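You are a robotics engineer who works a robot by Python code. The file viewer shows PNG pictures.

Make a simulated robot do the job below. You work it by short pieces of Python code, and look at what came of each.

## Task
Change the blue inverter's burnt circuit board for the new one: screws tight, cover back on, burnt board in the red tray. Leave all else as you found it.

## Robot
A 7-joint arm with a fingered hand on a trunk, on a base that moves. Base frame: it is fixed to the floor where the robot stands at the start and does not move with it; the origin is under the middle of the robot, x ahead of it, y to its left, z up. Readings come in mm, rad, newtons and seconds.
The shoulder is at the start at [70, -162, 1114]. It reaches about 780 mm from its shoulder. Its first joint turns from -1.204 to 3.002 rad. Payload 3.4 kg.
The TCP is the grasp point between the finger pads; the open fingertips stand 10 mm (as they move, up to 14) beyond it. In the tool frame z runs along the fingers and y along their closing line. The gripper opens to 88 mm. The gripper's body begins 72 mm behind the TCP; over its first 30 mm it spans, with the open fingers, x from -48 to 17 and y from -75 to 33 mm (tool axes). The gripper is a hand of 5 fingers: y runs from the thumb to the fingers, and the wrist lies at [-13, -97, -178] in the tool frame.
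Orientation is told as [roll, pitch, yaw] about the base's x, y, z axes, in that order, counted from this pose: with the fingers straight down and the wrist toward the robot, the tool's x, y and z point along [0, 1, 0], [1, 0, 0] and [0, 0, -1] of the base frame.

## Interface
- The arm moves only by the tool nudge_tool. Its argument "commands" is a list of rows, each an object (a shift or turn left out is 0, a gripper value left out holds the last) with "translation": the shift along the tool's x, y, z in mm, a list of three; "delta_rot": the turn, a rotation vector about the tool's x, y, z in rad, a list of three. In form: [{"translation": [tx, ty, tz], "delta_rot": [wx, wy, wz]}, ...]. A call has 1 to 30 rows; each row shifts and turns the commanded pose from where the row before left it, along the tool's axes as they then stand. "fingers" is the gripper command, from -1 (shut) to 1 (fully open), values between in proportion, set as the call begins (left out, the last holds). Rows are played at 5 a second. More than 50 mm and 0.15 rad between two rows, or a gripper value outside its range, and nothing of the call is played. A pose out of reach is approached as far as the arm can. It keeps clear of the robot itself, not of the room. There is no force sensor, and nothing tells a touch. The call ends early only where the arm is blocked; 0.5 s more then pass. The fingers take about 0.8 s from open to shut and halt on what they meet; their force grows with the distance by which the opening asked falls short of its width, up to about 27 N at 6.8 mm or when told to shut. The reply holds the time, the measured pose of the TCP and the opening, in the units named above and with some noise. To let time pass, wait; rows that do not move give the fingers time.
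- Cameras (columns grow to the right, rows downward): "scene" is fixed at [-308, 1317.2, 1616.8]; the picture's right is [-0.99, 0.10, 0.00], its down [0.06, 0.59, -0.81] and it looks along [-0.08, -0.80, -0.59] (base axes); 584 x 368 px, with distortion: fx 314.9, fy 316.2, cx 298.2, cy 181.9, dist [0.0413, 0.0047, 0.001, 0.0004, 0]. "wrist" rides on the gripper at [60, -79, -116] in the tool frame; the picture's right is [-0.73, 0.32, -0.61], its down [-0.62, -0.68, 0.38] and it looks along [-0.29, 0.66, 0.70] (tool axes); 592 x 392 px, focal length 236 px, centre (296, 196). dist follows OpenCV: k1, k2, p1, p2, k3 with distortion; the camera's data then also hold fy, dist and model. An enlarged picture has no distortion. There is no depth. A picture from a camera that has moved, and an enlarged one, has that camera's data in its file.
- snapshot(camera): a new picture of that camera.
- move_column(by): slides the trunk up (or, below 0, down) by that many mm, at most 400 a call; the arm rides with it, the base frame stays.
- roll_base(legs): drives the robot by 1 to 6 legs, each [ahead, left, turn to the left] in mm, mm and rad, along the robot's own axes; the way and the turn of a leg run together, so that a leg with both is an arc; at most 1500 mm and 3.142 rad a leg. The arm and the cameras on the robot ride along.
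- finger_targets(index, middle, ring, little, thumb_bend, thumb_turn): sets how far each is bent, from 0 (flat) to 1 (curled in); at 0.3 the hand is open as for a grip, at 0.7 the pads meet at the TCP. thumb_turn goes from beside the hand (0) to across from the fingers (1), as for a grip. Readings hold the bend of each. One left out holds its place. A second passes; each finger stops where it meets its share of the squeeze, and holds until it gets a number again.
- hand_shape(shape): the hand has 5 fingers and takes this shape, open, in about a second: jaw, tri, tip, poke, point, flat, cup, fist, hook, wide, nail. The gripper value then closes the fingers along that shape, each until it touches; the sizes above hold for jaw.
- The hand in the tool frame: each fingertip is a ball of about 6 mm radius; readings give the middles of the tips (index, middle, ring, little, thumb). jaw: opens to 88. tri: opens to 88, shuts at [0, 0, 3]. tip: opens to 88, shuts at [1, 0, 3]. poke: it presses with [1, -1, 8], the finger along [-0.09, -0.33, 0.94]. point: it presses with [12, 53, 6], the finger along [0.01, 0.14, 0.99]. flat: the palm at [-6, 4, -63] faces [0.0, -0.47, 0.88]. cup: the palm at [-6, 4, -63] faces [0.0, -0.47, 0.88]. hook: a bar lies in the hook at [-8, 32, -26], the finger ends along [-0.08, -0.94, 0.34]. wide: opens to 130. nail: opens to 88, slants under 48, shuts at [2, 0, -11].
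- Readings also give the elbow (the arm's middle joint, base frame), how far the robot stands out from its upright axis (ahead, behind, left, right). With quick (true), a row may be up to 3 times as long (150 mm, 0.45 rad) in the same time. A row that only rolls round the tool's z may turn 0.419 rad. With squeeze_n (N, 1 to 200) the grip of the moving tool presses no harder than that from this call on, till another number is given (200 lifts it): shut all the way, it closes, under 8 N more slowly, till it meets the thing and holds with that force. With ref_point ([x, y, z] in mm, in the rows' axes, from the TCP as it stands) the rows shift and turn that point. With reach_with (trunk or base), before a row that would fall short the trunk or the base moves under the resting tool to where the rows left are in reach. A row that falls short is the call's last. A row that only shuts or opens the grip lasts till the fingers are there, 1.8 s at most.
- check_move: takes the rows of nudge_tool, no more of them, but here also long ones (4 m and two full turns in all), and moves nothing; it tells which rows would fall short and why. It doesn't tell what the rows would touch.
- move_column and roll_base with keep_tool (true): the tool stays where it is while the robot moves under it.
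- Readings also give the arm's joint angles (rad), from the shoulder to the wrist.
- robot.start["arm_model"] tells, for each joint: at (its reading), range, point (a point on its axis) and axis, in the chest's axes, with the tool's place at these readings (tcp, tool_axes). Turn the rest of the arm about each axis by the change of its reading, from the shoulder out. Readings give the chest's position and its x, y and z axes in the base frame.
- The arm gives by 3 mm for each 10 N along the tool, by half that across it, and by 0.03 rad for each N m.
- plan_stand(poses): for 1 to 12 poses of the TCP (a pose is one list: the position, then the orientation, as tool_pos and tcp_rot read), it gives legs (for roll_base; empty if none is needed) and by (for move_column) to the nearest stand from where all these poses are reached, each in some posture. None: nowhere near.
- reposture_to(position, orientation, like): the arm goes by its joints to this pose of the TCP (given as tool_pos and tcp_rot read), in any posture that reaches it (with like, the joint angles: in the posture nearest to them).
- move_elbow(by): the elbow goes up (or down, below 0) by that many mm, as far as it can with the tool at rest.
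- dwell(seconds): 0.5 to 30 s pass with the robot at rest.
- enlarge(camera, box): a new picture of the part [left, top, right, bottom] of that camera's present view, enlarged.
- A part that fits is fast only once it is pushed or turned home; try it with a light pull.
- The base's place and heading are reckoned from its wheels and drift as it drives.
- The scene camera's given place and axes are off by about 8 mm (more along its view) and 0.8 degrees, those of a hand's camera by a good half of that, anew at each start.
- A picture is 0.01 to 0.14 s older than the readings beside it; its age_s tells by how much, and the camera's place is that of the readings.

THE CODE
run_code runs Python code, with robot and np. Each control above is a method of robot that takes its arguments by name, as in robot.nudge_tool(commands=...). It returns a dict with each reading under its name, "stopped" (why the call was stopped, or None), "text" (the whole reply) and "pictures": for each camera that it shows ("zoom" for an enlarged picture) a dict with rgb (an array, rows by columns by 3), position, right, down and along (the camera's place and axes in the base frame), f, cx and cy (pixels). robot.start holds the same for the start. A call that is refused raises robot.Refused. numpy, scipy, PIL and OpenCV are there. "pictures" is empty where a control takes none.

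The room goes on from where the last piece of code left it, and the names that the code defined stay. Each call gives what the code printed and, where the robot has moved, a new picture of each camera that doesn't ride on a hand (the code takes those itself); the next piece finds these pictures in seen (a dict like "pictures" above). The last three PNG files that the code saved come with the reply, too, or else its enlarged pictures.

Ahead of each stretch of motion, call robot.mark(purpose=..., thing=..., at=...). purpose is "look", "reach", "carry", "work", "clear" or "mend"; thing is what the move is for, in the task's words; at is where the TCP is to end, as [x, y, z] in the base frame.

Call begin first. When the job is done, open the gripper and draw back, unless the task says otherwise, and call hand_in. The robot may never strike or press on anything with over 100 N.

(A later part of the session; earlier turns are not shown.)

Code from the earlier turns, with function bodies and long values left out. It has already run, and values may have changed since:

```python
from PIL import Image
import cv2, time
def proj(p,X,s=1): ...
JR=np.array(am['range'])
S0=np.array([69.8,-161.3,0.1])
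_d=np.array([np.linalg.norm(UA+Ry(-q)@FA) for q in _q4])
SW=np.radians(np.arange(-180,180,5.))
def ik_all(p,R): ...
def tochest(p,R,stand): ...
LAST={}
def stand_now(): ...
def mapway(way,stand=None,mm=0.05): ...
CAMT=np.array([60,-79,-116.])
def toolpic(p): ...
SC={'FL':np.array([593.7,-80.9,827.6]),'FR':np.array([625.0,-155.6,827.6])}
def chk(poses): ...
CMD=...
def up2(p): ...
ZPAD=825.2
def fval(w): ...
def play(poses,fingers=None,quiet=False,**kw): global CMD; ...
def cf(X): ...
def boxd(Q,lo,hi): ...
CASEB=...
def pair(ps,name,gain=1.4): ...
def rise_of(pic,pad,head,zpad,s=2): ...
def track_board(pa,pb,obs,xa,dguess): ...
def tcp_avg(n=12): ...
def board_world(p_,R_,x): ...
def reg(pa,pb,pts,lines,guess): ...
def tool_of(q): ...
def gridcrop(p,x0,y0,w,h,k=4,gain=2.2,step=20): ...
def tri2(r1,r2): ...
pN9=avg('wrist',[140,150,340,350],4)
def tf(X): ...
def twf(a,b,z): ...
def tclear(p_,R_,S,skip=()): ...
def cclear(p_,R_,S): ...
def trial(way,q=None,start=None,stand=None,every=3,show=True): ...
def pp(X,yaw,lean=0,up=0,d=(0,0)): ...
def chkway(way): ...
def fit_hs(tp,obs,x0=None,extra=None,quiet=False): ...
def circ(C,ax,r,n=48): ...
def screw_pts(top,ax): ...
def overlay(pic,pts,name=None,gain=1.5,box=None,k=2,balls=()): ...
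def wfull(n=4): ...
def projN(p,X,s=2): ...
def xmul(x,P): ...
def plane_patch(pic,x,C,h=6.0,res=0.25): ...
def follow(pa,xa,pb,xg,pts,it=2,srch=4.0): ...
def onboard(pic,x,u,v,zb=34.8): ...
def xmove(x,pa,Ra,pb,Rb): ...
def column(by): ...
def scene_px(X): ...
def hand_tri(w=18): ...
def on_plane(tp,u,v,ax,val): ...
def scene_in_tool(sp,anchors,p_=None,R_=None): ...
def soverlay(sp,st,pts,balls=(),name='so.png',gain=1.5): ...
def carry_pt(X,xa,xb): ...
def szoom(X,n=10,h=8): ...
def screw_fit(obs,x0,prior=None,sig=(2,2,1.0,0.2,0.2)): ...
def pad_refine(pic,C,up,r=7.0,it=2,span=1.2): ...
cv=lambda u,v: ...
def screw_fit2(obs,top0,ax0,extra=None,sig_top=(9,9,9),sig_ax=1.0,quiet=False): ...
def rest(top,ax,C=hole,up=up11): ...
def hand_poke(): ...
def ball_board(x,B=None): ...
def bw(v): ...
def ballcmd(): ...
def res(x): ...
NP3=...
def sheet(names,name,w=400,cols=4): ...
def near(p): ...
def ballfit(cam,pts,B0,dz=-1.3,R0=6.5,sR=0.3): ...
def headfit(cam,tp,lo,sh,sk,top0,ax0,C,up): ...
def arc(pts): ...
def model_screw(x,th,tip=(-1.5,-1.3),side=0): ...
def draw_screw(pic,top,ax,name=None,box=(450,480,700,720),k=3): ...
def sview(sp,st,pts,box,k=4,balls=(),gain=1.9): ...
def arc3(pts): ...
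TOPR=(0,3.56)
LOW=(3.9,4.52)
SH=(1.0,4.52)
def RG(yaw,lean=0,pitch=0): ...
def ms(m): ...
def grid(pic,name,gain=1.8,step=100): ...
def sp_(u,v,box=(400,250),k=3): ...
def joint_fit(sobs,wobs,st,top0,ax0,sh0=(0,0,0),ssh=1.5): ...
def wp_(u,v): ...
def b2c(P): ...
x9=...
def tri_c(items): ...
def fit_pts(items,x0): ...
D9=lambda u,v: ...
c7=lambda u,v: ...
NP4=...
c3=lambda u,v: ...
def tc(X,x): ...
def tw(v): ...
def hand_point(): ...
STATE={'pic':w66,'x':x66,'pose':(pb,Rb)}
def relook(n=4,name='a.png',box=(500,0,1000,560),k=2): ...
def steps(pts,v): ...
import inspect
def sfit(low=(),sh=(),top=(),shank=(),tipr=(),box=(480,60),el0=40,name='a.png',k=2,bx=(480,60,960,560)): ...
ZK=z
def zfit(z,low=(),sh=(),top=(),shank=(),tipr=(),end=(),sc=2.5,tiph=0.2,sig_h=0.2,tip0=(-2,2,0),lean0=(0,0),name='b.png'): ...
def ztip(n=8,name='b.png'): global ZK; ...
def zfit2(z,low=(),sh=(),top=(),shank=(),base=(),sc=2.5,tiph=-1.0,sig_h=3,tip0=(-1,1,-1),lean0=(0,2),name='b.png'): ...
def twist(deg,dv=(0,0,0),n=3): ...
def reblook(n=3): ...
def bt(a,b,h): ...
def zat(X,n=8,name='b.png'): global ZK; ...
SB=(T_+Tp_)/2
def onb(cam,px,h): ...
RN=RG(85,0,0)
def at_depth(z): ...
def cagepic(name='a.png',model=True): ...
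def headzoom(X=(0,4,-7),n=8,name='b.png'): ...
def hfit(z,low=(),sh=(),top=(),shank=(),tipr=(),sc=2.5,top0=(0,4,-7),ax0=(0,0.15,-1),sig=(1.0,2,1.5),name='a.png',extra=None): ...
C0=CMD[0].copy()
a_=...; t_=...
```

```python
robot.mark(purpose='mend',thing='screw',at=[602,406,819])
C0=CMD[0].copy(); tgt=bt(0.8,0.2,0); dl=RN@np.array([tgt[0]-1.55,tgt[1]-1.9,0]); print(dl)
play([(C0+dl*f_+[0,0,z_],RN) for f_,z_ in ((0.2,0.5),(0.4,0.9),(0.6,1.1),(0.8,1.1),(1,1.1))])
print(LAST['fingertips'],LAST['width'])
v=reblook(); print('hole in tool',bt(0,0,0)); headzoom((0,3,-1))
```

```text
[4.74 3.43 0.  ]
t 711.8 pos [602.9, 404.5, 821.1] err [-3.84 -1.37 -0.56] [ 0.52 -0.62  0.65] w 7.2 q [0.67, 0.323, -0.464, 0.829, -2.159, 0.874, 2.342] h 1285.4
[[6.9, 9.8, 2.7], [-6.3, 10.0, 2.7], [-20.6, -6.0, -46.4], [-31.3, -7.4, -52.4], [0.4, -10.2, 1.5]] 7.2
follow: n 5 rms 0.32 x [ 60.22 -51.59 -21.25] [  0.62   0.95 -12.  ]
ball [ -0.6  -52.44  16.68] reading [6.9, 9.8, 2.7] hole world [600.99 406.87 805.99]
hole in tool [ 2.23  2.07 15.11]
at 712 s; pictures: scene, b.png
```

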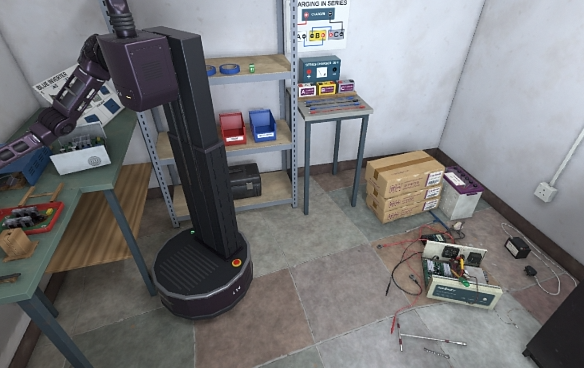

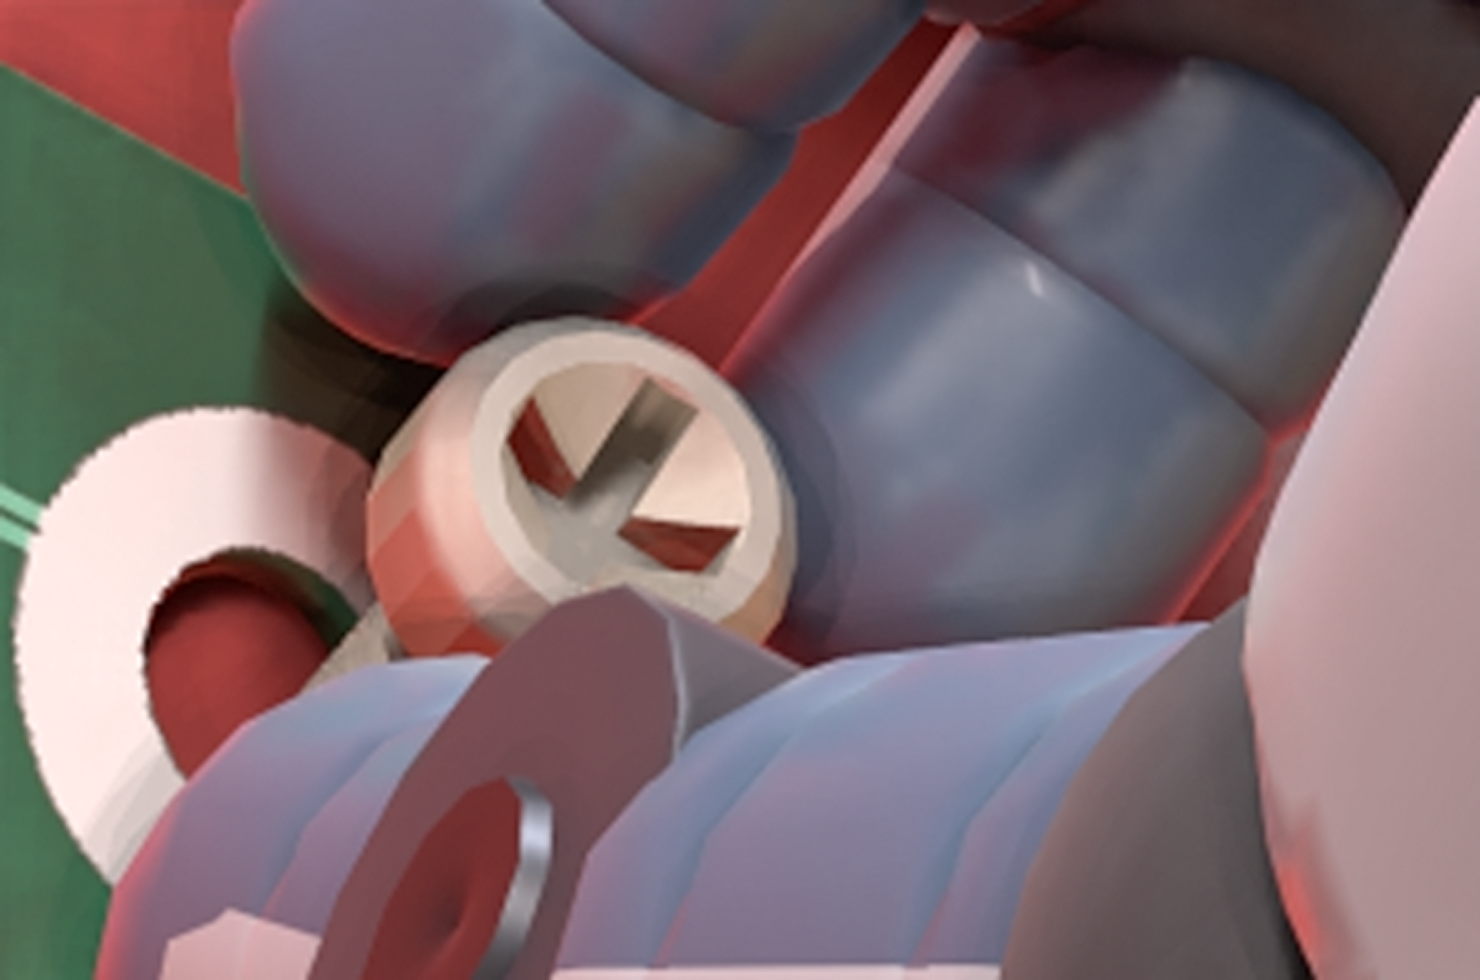

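```python
OB=dict(low=[(388,455),(370,490),(366,540),(374,590),(395,640)],sh=[(470,365),(520,330),(570,316),(440,420),(420,480),(428,550),(465,610),(795,540),(790,600),(770,640)],top=[(600,328),(540,338),(490,380),(470,440),(478,510),(515,570),(560,605),(660,338),(720,380),(765,440),(782,510),(768,575),(730,612)],shank=[(320,670),(375,612)])
for h in (-1.0,0,0.6,2):
    t2,a2=hfit(ZK,**OB,top0=(2,1,-1),ax0=(0.3,-0.1,-0.9),sig=(9,9,9),extra=lambda t,a:[(tc(t-a*15.78,STATE['x'])[2]-h)/0.05],name='a.png' if h==0.6 else None)
    c_=t2-a2*2.3; BALLS=[(np.array([8.6,9.6,1.7]),5.65),(np.array([-5.3,9.9,1.4]),5.65),(np.array([1.5,-10.2,0.3]),7.2)]
    print(h,'top',tc(t2,STATE['x']),'tip',tc(t2-a2*15.78,STATE['x']),'balls (radial gap, height)',[(round(float(np.linalg.norm(np.cross(B-c_,a2))-r_-4.52),1),round(float((B-c_)@a2),1)) for B,r_ in BALLS])
```

```text
top [2.24 3.12 1.  ] axis [ 0.27 -0.06 -0.96] tip [-1.97  4.11 16.18] res [-0.4 -1.8 -2.  -2.5 -2.9  1.5  1.   0.4  2.2  0.5 -0.7 -0.5  0.4 -1.  -1.7 -1.6 -2.4 -2.2 -1.1 -0.7 -0.1  0.6 -1.9 -0.8 -1.3 -2.1 -3.1 -1.9 -0.  -0.8  0.
  0.2  0.2 -0.1 -0.   0.5]
tilt x 15.5 y -3.6
-1.0 top [-0.03 -0.9  14.12] tip [ 4.55 -1.13 -0.98] balls (radial gap, height) [(-1.1, 2.9), (-0.4, -0.5), (1.6, 3.6)]
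top [ 2.68  2.38 -0.02] axis [ 0.27 -0.05 -0.96] tip [-1.52  3.23 15.17] res [-0.2 -1.4 -1.6 -2.1 -2.5  1.7  1.2  0.5  2.4  0.6 -0.5 -0.4  0.7 -0.7 -1.3 -1.4 -2.2 -2.  -1.  -0.7 -0.1  0.6 -1.7 -0.6 -1.  -1.7 -2.6 -1.4  0.1 -0.8  0.1
  0.2  0.1 -0.1 -0.   0.4]
tilt x 15.4 y -3.1
0 top [-0.64 -0.27 15.13] tip [ 3.91 -0.35  0.02] balls (radial gap, height) [(-0.7, 1.8), (0.2, -1.6), (0.9, 2.3)]
top [ 2.95  1.95 -0.63] axis [ 0.27 -0.05 -0.96] tip [-1.26  2.69 14.56] res [-0.  -1.2 -1.4 -1.8 -2.2  1.8  1.2  0.6  2.5  0.7 -0.5 -0.4  0.9 -0.5 -1.1 -1.3 -2.1 -1.8 -0.9 -0.7 -0.1  0.6 -1.6 -0.5 -0.8 -1.4 -2.3 -1.2  0.2 -0.7  0.1
  0.1  0.  -0.1 -0.   0.3]
tilt x 15.4 y -2.7
0.6 top [-1.    0.11 15.73] tip [3.53 0.12 0.62] balls (radial gap, height) [(-0.4, 1.2), (0.5, -2.2), (0.5, 1.6)]
top [ 3.57  0.92 -2.06] axis [ 0.27 -0.03 -0.96] tip [-0.63  1.43 13.14] res [ 0.4 -0.8 -0.9 -1.2 -1.6  2.   1.4  0.6  2.8  0.9 -0.3 -0.3  1.2 -0.  -0.6 -1.1 -1.7 -1.5 -0.7 -0.7 -0.2  0.5 -1.4 -0.3 -0.4 -0.8 -1.5 -0.6  0.3 -0.6  0.2
 -0.  -0.1 -0.1 -0.1  0.2]
tilt x 15.4 y -1.9
2 top [-1.84  1.   17.14] tip [2.63 1.24 2.01] balls (radial gap, height) [(0.2, -0.3), (1.5, -3.7), (-0.4, -0.2)]
at 712 s; pictures: a.png
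```

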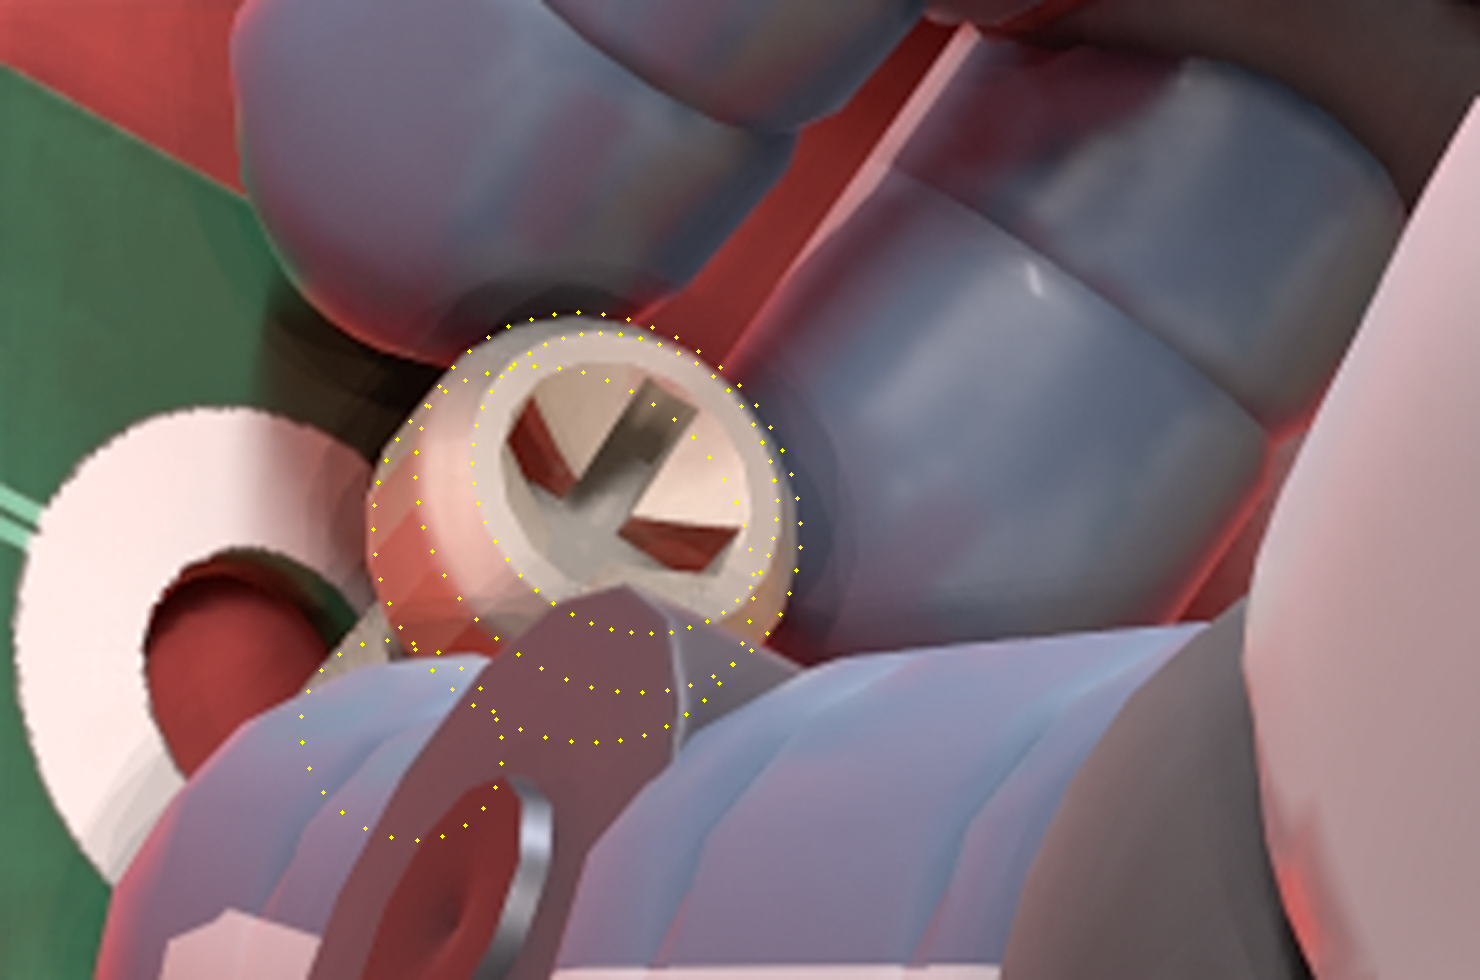

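```python
play([(CMD[0],CMD[1])]*3,fingers=fval(4.0),squeeze_n=1.5)
print(LAST['fingertips'],LAST['width'])
v=reblook(); print('hole in tool',bt(0,0,0)); headzoom((0,3,-1))
```

```text
t 712.8 pos [602.8, 404.5, 821.1] err [-3.94 -1.37 -0.56] [ 0.41 -0.61  0.65] w 6.1 q [0.67, 0.323, -0.464, 0.829, -2.159, 0.874, 2.342] h 1285.4
[[7.9, 9.4, 2.1], [-6.8, 8.5, 3.0], [-20.3, -5.4, -47.6], [-31.0, -6.9, -53.9], [0.0, -8.5, 1.9]] 6.1
follow: n 5 rms 0.40 x [ 60.15 -51.71 -21.33] [  0.51   0.95 -12.02]
ball [ -0.6  -52.51  16.41] reading [7.9, 9.4, 2.1] hole world [600.93 406.8  806.15]
hole in tool [ 2.19  2.04 14.94]
at 713 s; pictures: scene, b.png
```

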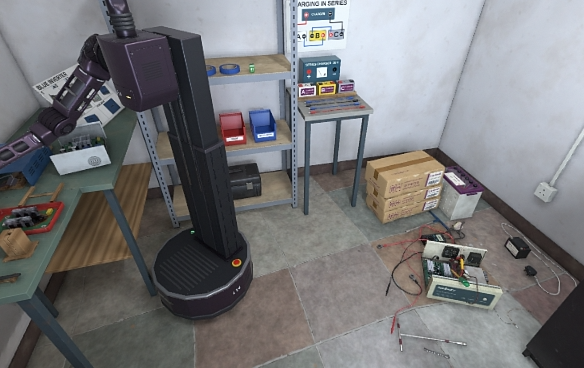

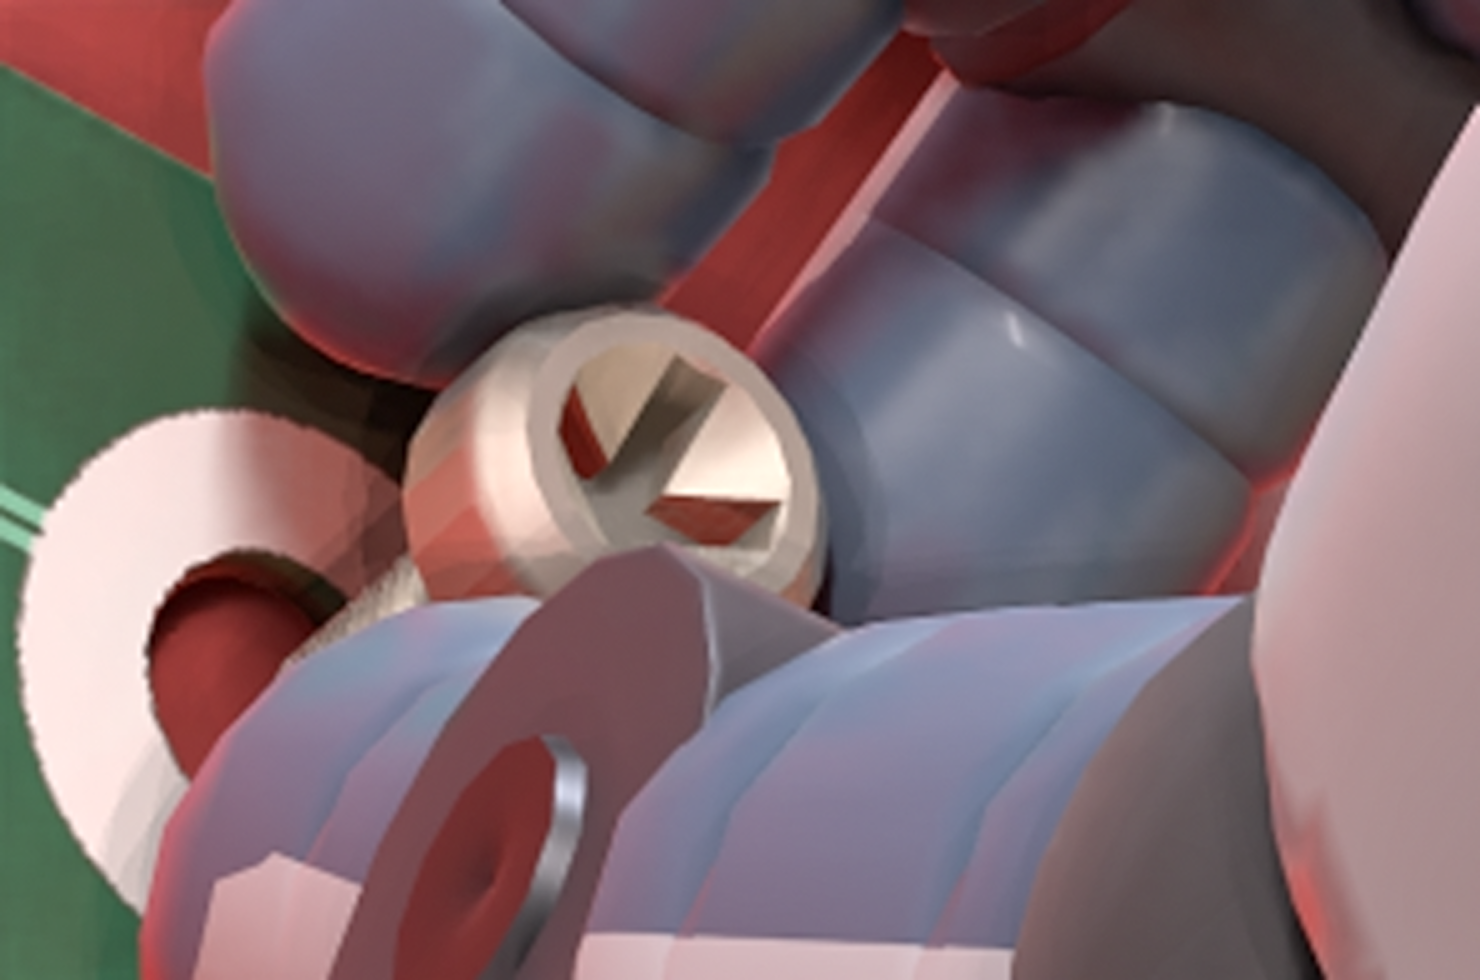

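```python
OB=dict(low=[(425,415),(408,460),(403,500),(410,545),(425,590)],sh=[(510,345),(560,314),(620,303),(478,400),(470,460),(490,525),(525,585),(827,530),(822,580)],top=[(640,310),(585,322),(542,365),(528,420),(540,490),(575,545),(700,325),(755,365),(800,425),(820,490),(812,550),(790,585)],shank=[(300,652),(350,605),(405,560)])
def balls_rel(t2,a2):
    ft=np.array(LAST['fingertips'])+[1.3,0,-1.3]; c_=t2-a2*2.4
    return [(round(float(np.linalg.norm(np.cross(B-c_,a2))-r_-4.52),1),round(float((B-c_)@a2),1)) for B,r_ in ((ft[0],5.65),(ft[1],5.65),(ft[4],7.2))]
for h in (0.4,1.5,3):
    t2,a2=hfit(ZK,**OB,top0=(2,1,-1),ax0=(0.3,-0.1,-0.9),sig=(9,9,9),extra=lambda t,a:[(tc(t-a*15.78,STATE['x'])[2]-h)/0.05],name='a.png' if h==1.5 else None)
    print(h,'top',tc(t2,STATE['x']),'tip',tc(t2-a2*15.78,STATE['x']),'balls',balls_rel(t2,a2))
Z1=ZK
robot.mark(purpose='carry',thing='screw',at=[623,-153,836])
C0=CMD[0].copy(); play([(C0+[0,0,z_],RN) for z_ in (1,2)])
print(LAST['fingertips'],LAST['width'])
v=reblook(); print('hole in tool',bt(0,0,0)); headzoom((0,3,-1))
```

```text
top [ 2.24  2.92 -0.97] axis [ 0.17  0.03 -0.99] tip [-0.42  2.37 14.57] res [-1.1 -1.2 -1.5 -1.3 -1.5  1.3  1.7  1.1  0.7  0.   0.4  0.1  0.7  0.2 -1.4 -1.4 -0.8 -0.3 -0.3  0.2 -1.  -0.3 -0.6 -1.3 -1.7 -1.9  0.   0.1 -0.6  0.   0.2
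  0.  -0.2 -0.1  0.2]
tilt x 9.7 y 2.0
0.4 top [-0.14 -0.76 15.92] tip [2.62 0.22 0.41] balls [(-0.5, 2.1), (-1.0, -1.3), (-0.3, 0.3)]
top [ 2.73  2.1  -2.08] axis [ 0.17  0.05 -0.99] tip [ 0.11  1.37 13.46] res [-0.8 -0.8 -1.  -0.9 -1.1  1.4  1.8  1.2  0.9  0.1  0.4  0.1  0.9  0.5 -1.3 -1.2 -0.7 -0.3 -0.4  0.1 -0.9 -0.2 -0.4 -1.  -1.2 -1.2  0.   0.1 -0.6  0.1  0.1
 -0.1 -0.2 -0.1  0.1]
tilt x 9.5 y 2.7
1.5 top [-0.81 -0.05 17.02] tip [1.87 1.1  1.51] balls [(-0.1, 1.0), (-0.2, -2.4), (-1.2, -1.0)]
top [ 3.39  0.99 -3.6 ] axis [ 0.16  0.06 -0.98] tip [ 0.84 -0.01 11.94] res [-0.3 -0.2 -0.5 -0.3 -0.5  1.7  1.9  1.2  1.1  0.2  0.5  0.2  1.2  0.9 -1.1 -0.9 -0.4 -0.2 -0.5 -0.1 -0.9 -0.2 -0.2 -0.5 -0.4 -0.4  0.1  0.2 -0.6  0.2 -0.
 -0.3 -0.2 -0.1  0. ]
tilt x 9.3 y 3.6
3 top [-1.71  0.9  18.51] tip [0.84 2.3  3.  ] balls [(0.6, -0.5), (1.0, -3.8), (-2.4, -2.7)]
t 713.7 pos [602.7, 406.1, 823.1] err [-4.04  0.23 -0.56] [ 0.52 -0.62  0.65] w 6.0 q [0.667, 0.328, -0.464, 0.841, -2.161, 0.88, 2.349] h 1285.4
[[7.9, 9.4, 2.1], [-6.8, 8.5, 3.0], [-21.2, -6.5, -49.4], [-31.0, -6.9, -53.9], [0.0, -8.5, 1.9]] 6.0
follow: n 6 rms 0.45 x [ 60.62 -50.96 -19.84] [  0.61   0.96 -12.  ]
ball [ -0.36 -51.72  18.09] reading [7.9, 9.4, 2.1] hole world [600.45 409.15 806.57]
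hole in tool [ 2.64  2.7  16.54]
at 714 s; pictures: scene, a.png, b.png
```

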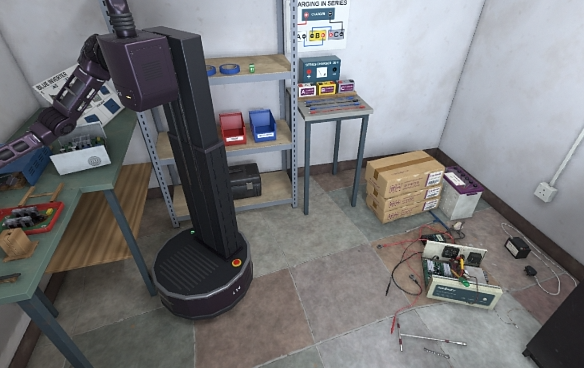

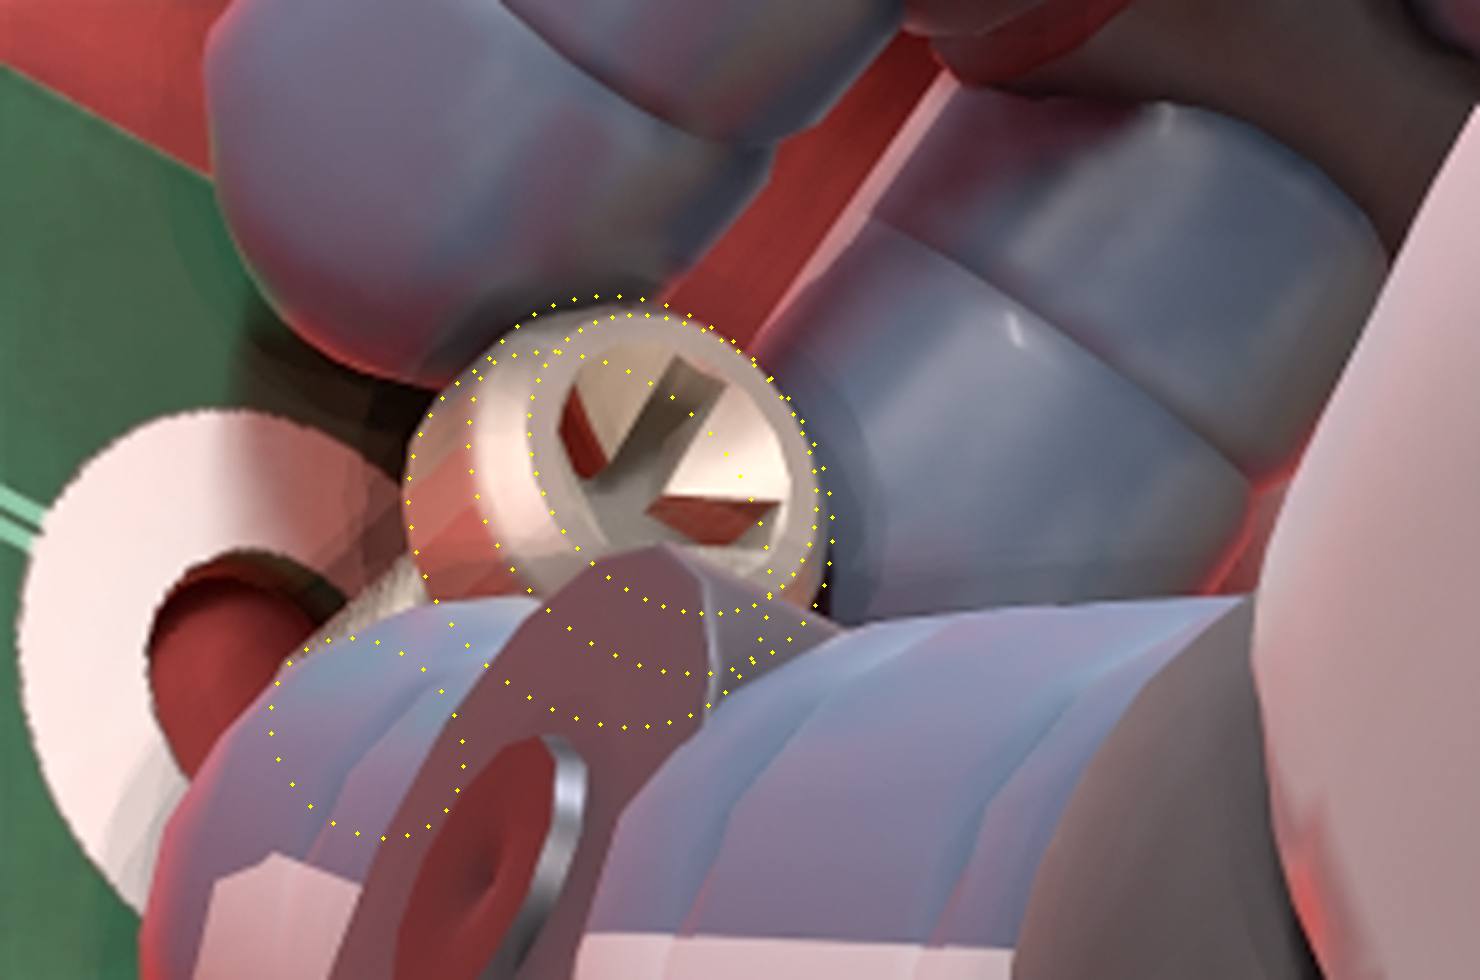

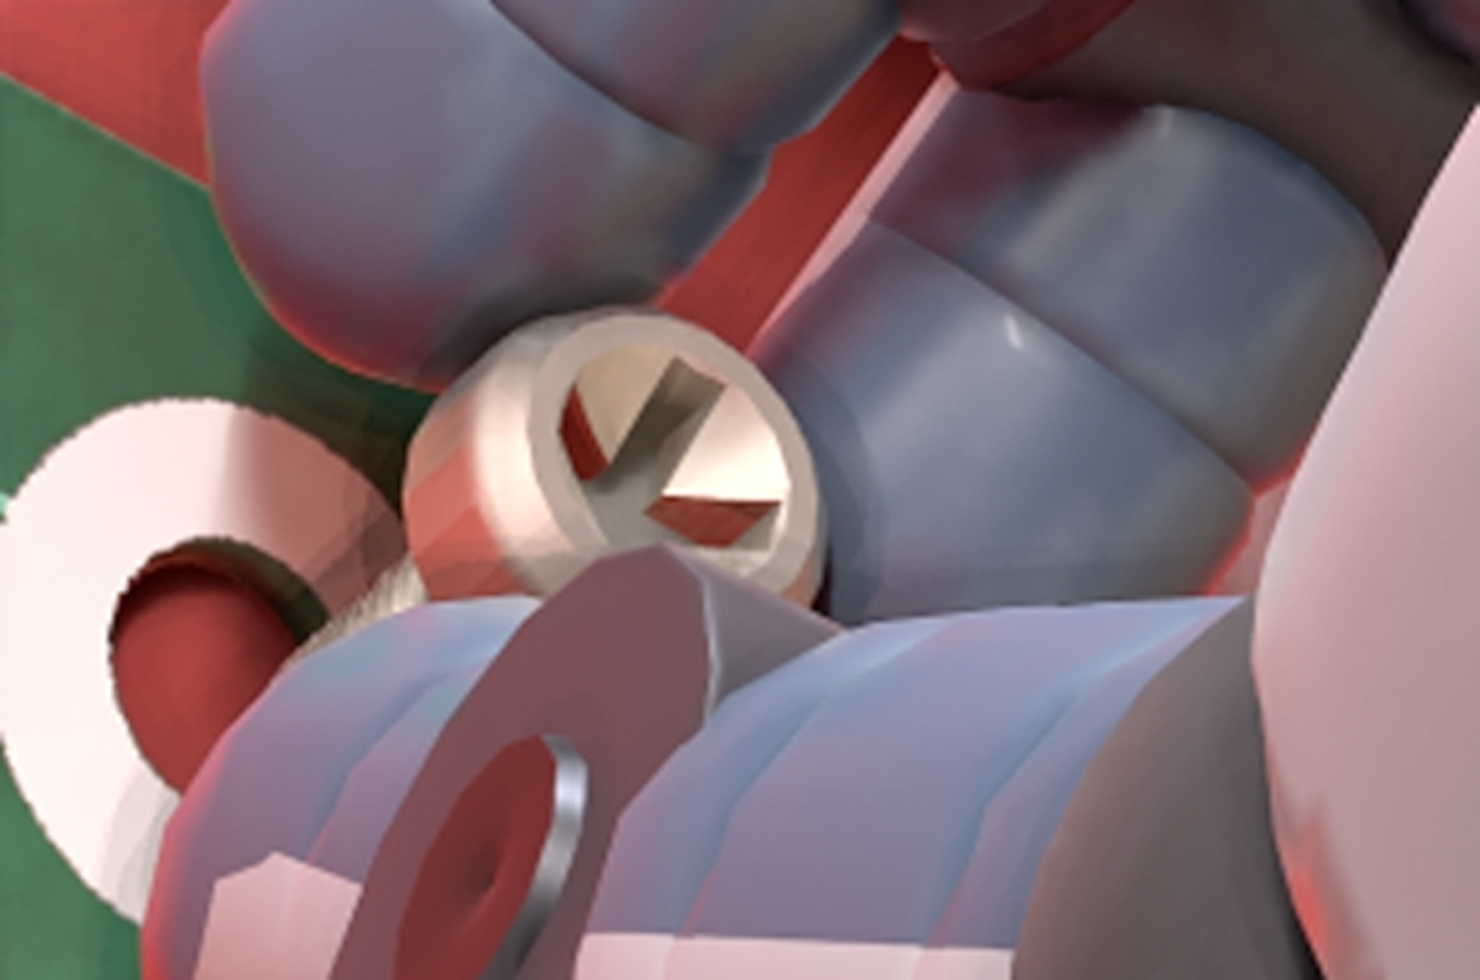

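```python
def reg(Za,Zb,box=(215,125,325,215)):
    A=cv2.cvtColor(Za['rgb'].astype(np.float32),cv2.COLOR_RGB2GRAY); B=cv2.cvtColor(Zb['rgb'].astype(np.float32),cv2.COLOR_RGB2GRAY)
    m=cv2.matchTemplate(B,A[box[1]:box[3],box[0]:box[2]],cv2.TM_CCOEFF_NORMED); _,sc,_,(u,w)=cv2.minMaxLoc(m)
    du=(m[w,u-1]-m[w,u+1])/(2*(m[w,u-1]-2*m[w,u]+m[w,u+1])); dw=(m[w-1,u]-m[w+1,u])/(2*(m[w-1,u]-2*m[w,u]+m[w+1,u]))
    return round(sc,2),np.array([u+du-box[0],w+dw-box[1]])*155/Za['f']
print(reg(Z1,ZK)); Z2=ZK
for k,b in CASEB.items(): print(k,np.round(b[0],1),np.round(b[1],1))
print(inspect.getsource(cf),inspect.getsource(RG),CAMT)
STIP=np.array([-0.1,1.7,13.9]); SAX=np.array([0.167,0.042,-0.985])
def frpose(yaw,lean,pitch,depth=2.5):
    R_=RG(yaw,lean,pitch); return np.r_[SC['FR'][:2],ZPAD-depth]-R_@STIP,R_
def seen_(p_,R_,X):
    c=p_+R_@CAMT; L=cf(np.linspace(c,X,200)); return min((boxd(L[:-6],*b).min(),k) for k,b in CASEB.items() if k not in('board',))
H_=hand_tri(9); res=[]
for yaw in range(-60,300,10):
    best=None
    for lean in np.arange(-24,10,2.):
        for pitch in np.arange(-24,16,2.):
            p_,R_=frpose(yaw,lean,pitch); tilt=np.degrees(np.arccos((R_@SAX)[2]))
            if best and tilt>=best[0]: continue
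            c=cclear(p_,R_,H_)
            if c[0][0]>=2.5: best=(tilt,lean,pitch,c[:3],p_,R_)
    if best:
        p_,R_=best[4:]; m=ik_all(*tochest(p_,R_,(*stand_now()[:3],1275)))[1]
        print(yaw,'tilt %.1f'%best[0],best[1:4],'see',seen_(p_,R_,np.r_[SC['FR'][:2],ZPAD]),'reach %.2f'%m.max())
```

```text
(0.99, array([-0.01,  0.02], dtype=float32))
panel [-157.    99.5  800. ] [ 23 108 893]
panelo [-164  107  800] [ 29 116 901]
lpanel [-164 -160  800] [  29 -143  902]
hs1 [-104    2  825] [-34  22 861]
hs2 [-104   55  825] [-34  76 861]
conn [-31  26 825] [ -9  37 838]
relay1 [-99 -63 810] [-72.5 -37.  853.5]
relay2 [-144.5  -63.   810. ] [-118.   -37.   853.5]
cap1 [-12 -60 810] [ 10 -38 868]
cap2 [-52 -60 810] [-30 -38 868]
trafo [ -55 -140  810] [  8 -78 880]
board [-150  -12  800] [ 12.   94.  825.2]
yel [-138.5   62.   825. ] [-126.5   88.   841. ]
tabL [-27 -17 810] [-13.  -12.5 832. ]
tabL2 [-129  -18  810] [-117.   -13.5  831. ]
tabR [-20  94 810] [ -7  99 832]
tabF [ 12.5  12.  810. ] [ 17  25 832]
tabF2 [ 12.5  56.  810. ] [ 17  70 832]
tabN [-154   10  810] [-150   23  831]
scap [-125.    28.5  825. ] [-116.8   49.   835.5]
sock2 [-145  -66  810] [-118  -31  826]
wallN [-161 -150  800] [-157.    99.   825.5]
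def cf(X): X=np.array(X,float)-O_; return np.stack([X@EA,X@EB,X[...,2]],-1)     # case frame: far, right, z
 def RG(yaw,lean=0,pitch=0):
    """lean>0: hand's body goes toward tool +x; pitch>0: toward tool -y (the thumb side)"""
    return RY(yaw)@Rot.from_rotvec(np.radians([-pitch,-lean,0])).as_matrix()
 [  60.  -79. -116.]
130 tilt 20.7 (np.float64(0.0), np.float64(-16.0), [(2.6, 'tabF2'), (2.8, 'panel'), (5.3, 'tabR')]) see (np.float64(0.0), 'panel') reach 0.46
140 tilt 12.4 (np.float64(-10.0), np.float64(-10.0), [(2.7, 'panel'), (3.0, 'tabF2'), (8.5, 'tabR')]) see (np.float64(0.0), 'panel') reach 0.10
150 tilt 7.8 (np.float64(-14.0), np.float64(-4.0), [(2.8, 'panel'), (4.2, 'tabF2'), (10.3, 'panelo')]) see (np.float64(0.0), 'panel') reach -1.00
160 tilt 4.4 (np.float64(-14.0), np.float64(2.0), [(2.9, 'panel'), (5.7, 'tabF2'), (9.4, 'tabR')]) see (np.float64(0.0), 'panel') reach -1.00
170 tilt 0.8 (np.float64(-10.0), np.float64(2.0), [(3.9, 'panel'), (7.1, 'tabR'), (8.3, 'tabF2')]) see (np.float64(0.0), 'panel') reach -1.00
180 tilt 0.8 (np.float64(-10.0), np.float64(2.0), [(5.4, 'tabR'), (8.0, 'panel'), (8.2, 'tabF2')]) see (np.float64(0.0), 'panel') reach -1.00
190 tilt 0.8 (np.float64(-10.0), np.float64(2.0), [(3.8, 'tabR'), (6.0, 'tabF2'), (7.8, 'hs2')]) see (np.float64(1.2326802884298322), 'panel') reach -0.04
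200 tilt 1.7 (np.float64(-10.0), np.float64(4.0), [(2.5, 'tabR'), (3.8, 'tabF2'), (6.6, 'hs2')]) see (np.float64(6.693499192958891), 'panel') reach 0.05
at 714 s; pictures: none, as the robot has not moved
```

```python
print(S0,_d[0],np.degrees(SW[[0,1,-1]]),len(SW)); print(JR)
for ch in (1275,1230,1180,1130,1080):
    print('chest',ch)
    mapway([frpose(*a) for a in ((140,-10,-10),(150,-14,-4),(160,-14,2),(170,-10,2),(180,-10,2),(190,-10,2),(200,-10,4))],(*stand_now()[:3],ch))
```

```text
[  69.8 -161.3    0.1] 572.7669393423351 [-180. -175.  175.] 72
[[-1.15  2.97]
 [-0.4   2.57]
 [-2.57  2.57]
 [ 0.03  2.51]
 [-2.86  2.86]
 [-1.41  1.41]
 [-3.    3.  ]]
chest 1275
[ 625. -153.  836.] [ 10.  10. 141.] ..bb###.....................................
[ 626. -153.  836.] [ 14.   4. 150.] ............................................
[ 627. -153.  836.] [ 14.  -2. 160.] ............................................
[ 626. -153.  836.] [ 10.  -2. 170.] ............................................
[ 626. -153.  836.] [ 10.  -2. 180.] ............................................
[ 625. -153.  836.] [  10.   -2. -170.] ............................................
[ 625. -152.  836.] [  10.   -4. -160.] ............................................
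chest 1230
[ 625. -153.  836.] [ 10.  10. 141.] ......###...................................
[ 626. -153.  836.] [ 14.   4. 150.] ............................................
[ 627. -153.  836.] [ 14.  -2. 160.] ............................................
[ 626. -153.  836.] [ 10.  -2. 170.] ............................................
[ 626. -153.  836.] [ 10.  -2. 180.] ............................................
[ 625. -153.  836.] [  10.   -2. -170.] ............................................
[ 625. -152.  836.] [  10.   -4. -160.] ............................................
chest 1180
[ 625. -153.  836.] [ 10.  10. 141.] ...b#####...................................
[ 626. -153.  836.] [ 14.   4. 150.] ............................................
[ 627. -153.  836.] [ 14.  -2. 160.] ............................................
[ 626. -153.  836.] [ 10.  -2. 170.] ............................................
[ 626. -153.  836.] [ 10.  -2. 180.] ............................................
[ 625. -153.  836.] [  10.   -2. -170.] ............................................
[ 625. -152.  836.] [  10.   -4. -160.] ............................................
chest 1130
[ 625. -153.  836.] [ 10.  10. 141.] bbbb####....................................
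[ 626. -153.  836.] [ 14.   4. 150.] ............................................
[ 627. -153.  836.] [ 14.  -2. 160.] ............................................
[ 626. -153.  836.] [ 10.  -2. 170.] ............................................
[ 626. -153.  836.] [ 10.  -2. 180.] ............................................
[ 625. -153.  836.] [  10.   -2. -170.] bb..........................................
[ 625. -152.  836.] [  10.   -4. -160.] #bb.........................................
chest 1080
[ 625. -153.  836.] [ 10.  10. 141.] bbbbb.......................................
[ 626. -153.  836.] [ 14.   4. 150.] ............................................
[ 627. -153.  836.] [ 14.  -2. 160.] ............................................
[ 626. -153.  836.] [ 10.  -2. 170.] ............................................
[ 626. -153.  836.] [ 10.  -2. 180.] ............................................
[ 625. -153.  836.] [  10.   -2. -170.] ............................................
[ 625. -152.  836.] [  10.   -4. -160.] #...........................................
at 714 s; pictures: none, as the robot has not moved
```

```python
print(np.round(b2c(np.array(NP3).T).T,1) if False else [np.round(b2c(np.array(q)),1).tolist() for q in NP3]); print([np.round(b2c(np.array(q)),1).tolist() for q in NP4]); print(type(D9), D9 if not isinstance(D9,dict) else {k:np.round(b2c(np.array(q)),1).tolist() for k,q in D9.items()})
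print(x9, pN9.keys()); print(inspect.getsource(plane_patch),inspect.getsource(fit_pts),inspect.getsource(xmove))
grid(pN9,'a.png',1.6)
for a in ((138,-8,-11),(140,-8,-11),(140,-10,-10),(142,-10,-9),(143,-12,-8)):
    p_,R_=frpose(*a); print(a,'tilt %.1f'%np.degrees(np.arccos((R_@SAX)[2])),cclear(p_,R_,hand_tri(7))[:3],cclear(p_,R_,hand_tri(12))[:2]); mapway([(p_,R_)],(*stand_now()[:3],1275)); mapway([(p_,R_)],(*stand_now()[:3],1240))
```

```text
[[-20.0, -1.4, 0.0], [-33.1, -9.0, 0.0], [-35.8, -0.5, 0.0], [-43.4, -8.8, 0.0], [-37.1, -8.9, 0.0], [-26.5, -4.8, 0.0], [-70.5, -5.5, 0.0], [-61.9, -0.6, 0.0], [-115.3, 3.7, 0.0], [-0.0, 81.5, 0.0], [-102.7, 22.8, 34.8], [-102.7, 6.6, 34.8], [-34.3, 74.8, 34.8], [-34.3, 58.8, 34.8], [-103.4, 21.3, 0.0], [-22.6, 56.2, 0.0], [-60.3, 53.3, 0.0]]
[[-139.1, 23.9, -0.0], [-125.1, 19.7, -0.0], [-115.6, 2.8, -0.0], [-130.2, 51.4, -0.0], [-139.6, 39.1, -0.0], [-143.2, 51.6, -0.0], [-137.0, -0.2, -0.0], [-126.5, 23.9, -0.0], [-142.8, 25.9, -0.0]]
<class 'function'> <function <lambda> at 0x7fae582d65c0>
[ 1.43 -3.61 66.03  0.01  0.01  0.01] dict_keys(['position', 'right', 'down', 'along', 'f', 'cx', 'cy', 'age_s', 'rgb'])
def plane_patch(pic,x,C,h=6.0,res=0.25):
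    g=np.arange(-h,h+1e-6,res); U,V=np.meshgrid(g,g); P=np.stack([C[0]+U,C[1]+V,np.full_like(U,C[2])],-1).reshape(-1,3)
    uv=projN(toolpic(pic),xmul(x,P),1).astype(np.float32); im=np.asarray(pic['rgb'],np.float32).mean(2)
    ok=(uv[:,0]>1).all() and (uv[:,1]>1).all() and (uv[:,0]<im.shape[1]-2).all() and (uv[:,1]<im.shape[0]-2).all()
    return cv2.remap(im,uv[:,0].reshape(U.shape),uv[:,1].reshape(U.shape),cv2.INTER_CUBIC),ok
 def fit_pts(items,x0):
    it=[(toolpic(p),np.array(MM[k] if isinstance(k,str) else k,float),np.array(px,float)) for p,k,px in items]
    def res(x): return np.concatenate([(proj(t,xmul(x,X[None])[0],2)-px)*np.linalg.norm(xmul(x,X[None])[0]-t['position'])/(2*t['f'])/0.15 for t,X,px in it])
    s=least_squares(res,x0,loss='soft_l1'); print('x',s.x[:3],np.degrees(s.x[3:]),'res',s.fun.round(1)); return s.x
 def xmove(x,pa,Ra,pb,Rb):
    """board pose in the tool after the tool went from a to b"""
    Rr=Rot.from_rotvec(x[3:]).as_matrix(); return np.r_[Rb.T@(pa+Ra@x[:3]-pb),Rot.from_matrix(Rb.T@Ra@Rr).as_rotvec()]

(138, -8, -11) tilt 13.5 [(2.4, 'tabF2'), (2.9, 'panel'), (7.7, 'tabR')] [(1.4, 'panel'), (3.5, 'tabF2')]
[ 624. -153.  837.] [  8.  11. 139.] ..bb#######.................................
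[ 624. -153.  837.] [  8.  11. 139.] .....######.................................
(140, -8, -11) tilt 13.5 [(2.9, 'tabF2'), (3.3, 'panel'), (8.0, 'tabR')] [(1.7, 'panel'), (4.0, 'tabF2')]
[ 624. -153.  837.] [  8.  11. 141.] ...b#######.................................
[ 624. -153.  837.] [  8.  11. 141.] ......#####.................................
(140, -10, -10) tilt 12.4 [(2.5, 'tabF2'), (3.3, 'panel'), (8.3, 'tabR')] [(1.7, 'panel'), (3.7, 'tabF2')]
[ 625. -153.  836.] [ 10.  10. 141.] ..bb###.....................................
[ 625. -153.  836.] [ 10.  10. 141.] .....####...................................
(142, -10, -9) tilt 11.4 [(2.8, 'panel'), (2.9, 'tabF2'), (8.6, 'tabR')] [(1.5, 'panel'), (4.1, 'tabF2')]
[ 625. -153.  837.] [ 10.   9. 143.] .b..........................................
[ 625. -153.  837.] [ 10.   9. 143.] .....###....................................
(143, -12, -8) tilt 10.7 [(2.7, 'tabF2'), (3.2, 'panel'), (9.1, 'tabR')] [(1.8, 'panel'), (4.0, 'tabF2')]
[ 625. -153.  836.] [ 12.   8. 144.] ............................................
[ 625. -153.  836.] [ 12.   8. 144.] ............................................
at 714 s; pictures: a.png
```

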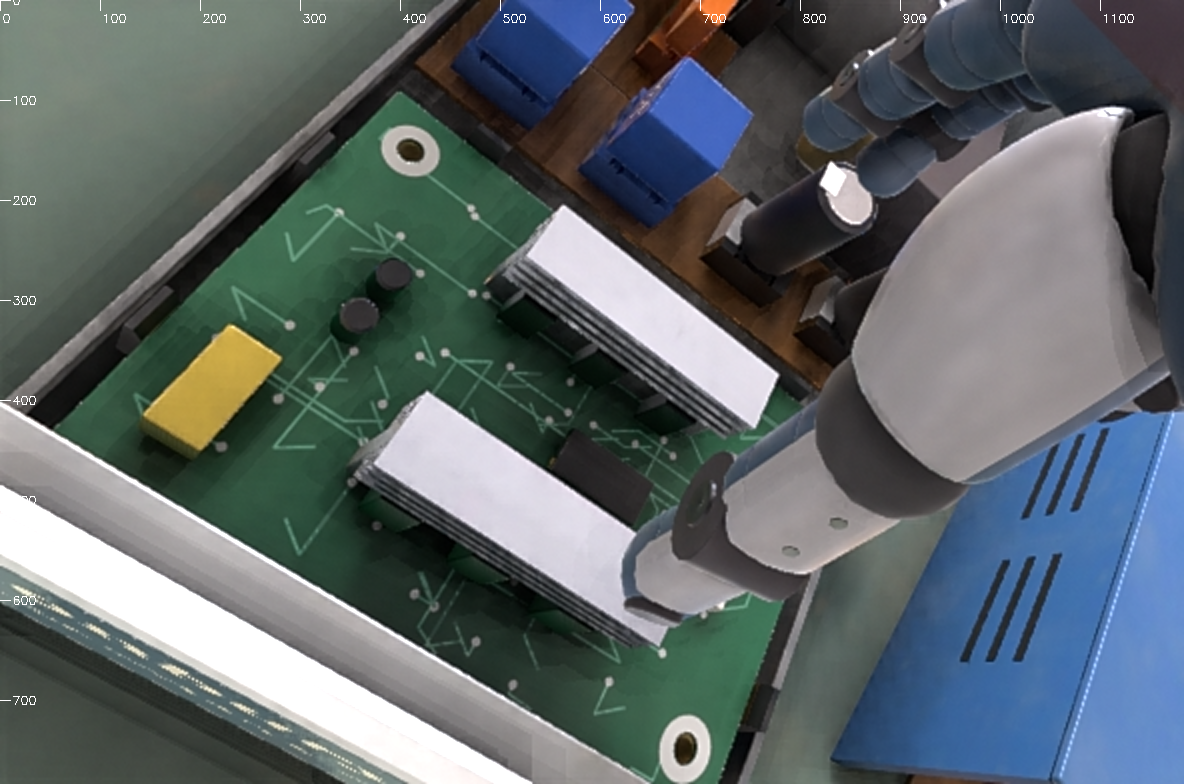

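```python
pF_,RF=frpose(140,-8,-11); print(pF_,'cam in case',cf(pF_+RF@CAMT))
W1=(np.array([604,400,872.]),RG(86,0,0)); W2=(np.array([570,200,945.]),RG(98,0,0)); W3=(np.array([598,-95,950.]),RG(118,-3,-4)); W4=(pF_+[0,0,100],RF); W5=(pF_+[0,0,30],RF)
for w in (W3,W4): print(seen_(*w,np.r_[SC['FR'][:2],ZPAD]),cf(w[0]+w[1]@CAMT))
P_,Q_=trial([W1,W2,W3,W4,W5,(pF_,RF)],every=2)
print(min((cclear(p_,R_,hand_tri(7))[0] for p_,R_ in P_[4:])))
chk(P_)
im=szoom(np.r_[SC['FR'][:2],ZPAD],6,40) ; print(type(im)); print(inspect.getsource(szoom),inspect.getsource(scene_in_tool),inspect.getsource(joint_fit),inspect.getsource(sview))
```

```text
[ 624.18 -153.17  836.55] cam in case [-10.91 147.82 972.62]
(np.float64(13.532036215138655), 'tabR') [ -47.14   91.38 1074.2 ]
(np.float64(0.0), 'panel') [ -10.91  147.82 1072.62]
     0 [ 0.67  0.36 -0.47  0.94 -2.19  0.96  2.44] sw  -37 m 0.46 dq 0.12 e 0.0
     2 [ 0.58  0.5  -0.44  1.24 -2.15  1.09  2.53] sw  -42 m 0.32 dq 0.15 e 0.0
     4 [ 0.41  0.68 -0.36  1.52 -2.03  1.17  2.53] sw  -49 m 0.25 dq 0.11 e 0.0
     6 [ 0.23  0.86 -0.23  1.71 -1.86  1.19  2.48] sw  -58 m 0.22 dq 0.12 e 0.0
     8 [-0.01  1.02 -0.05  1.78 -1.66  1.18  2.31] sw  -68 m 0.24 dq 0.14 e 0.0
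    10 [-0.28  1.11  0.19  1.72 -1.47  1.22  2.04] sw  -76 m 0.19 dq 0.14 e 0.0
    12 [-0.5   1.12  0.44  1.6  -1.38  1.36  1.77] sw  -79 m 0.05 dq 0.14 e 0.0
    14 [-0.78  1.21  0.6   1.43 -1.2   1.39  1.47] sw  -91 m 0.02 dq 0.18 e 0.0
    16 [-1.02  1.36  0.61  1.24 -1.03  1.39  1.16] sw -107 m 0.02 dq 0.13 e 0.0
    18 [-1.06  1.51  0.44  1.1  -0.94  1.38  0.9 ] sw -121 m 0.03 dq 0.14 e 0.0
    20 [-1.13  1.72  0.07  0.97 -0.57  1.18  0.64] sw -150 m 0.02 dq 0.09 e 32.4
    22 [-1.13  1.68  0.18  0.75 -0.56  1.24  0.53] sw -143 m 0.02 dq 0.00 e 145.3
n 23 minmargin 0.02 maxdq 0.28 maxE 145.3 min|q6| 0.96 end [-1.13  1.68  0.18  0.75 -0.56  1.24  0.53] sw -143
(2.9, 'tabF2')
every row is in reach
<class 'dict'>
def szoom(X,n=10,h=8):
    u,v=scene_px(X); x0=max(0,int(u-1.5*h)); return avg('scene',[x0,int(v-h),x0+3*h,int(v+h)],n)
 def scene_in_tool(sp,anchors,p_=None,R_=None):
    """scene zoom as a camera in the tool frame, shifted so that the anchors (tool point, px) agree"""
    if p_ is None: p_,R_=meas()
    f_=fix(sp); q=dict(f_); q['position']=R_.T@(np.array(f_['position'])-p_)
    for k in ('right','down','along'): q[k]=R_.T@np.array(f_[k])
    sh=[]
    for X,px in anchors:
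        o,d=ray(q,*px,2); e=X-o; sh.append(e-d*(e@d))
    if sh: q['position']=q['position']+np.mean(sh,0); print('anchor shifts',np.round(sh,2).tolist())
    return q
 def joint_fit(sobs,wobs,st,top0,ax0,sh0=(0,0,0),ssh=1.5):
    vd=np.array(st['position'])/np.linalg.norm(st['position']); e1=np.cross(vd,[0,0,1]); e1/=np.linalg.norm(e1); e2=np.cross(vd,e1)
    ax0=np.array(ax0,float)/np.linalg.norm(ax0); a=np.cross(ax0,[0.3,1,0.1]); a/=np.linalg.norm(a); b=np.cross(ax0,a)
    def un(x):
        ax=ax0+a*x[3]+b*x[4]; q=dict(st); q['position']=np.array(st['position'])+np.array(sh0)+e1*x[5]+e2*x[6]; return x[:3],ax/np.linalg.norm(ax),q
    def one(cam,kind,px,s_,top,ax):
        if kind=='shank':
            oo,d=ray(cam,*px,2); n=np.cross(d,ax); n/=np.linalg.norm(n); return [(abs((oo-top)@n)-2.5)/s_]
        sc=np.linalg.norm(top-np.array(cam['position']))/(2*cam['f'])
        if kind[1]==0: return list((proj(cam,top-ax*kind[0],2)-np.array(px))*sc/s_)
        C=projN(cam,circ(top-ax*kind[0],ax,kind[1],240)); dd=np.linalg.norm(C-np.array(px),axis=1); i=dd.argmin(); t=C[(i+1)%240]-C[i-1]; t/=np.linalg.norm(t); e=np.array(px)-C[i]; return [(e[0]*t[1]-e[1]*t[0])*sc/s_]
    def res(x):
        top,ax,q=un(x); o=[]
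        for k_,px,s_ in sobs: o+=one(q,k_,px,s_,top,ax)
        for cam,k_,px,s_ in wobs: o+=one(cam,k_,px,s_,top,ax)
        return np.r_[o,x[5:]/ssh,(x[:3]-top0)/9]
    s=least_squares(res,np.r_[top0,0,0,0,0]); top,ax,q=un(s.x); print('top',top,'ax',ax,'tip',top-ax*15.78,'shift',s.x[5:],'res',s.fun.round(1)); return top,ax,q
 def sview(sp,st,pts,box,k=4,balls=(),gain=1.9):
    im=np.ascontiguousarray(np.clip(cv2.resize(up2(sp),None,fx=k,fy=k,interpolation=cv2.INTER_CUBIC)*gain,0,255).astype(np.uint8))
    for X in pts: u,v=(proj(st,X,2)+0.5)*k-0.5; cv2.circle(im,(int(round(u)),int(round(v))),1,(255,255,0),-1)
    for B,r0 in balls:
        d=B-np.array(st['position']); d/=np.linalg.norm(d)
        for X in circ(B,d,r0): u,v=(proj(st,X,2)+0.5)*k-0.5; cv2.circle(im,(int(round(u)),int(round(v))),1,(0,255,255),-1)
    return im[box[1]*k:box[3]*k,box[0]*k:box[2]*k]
at 714 s; pictures: scene, 3396_zoom.png, 3397_zoom.png, 3398_zoom.png
```

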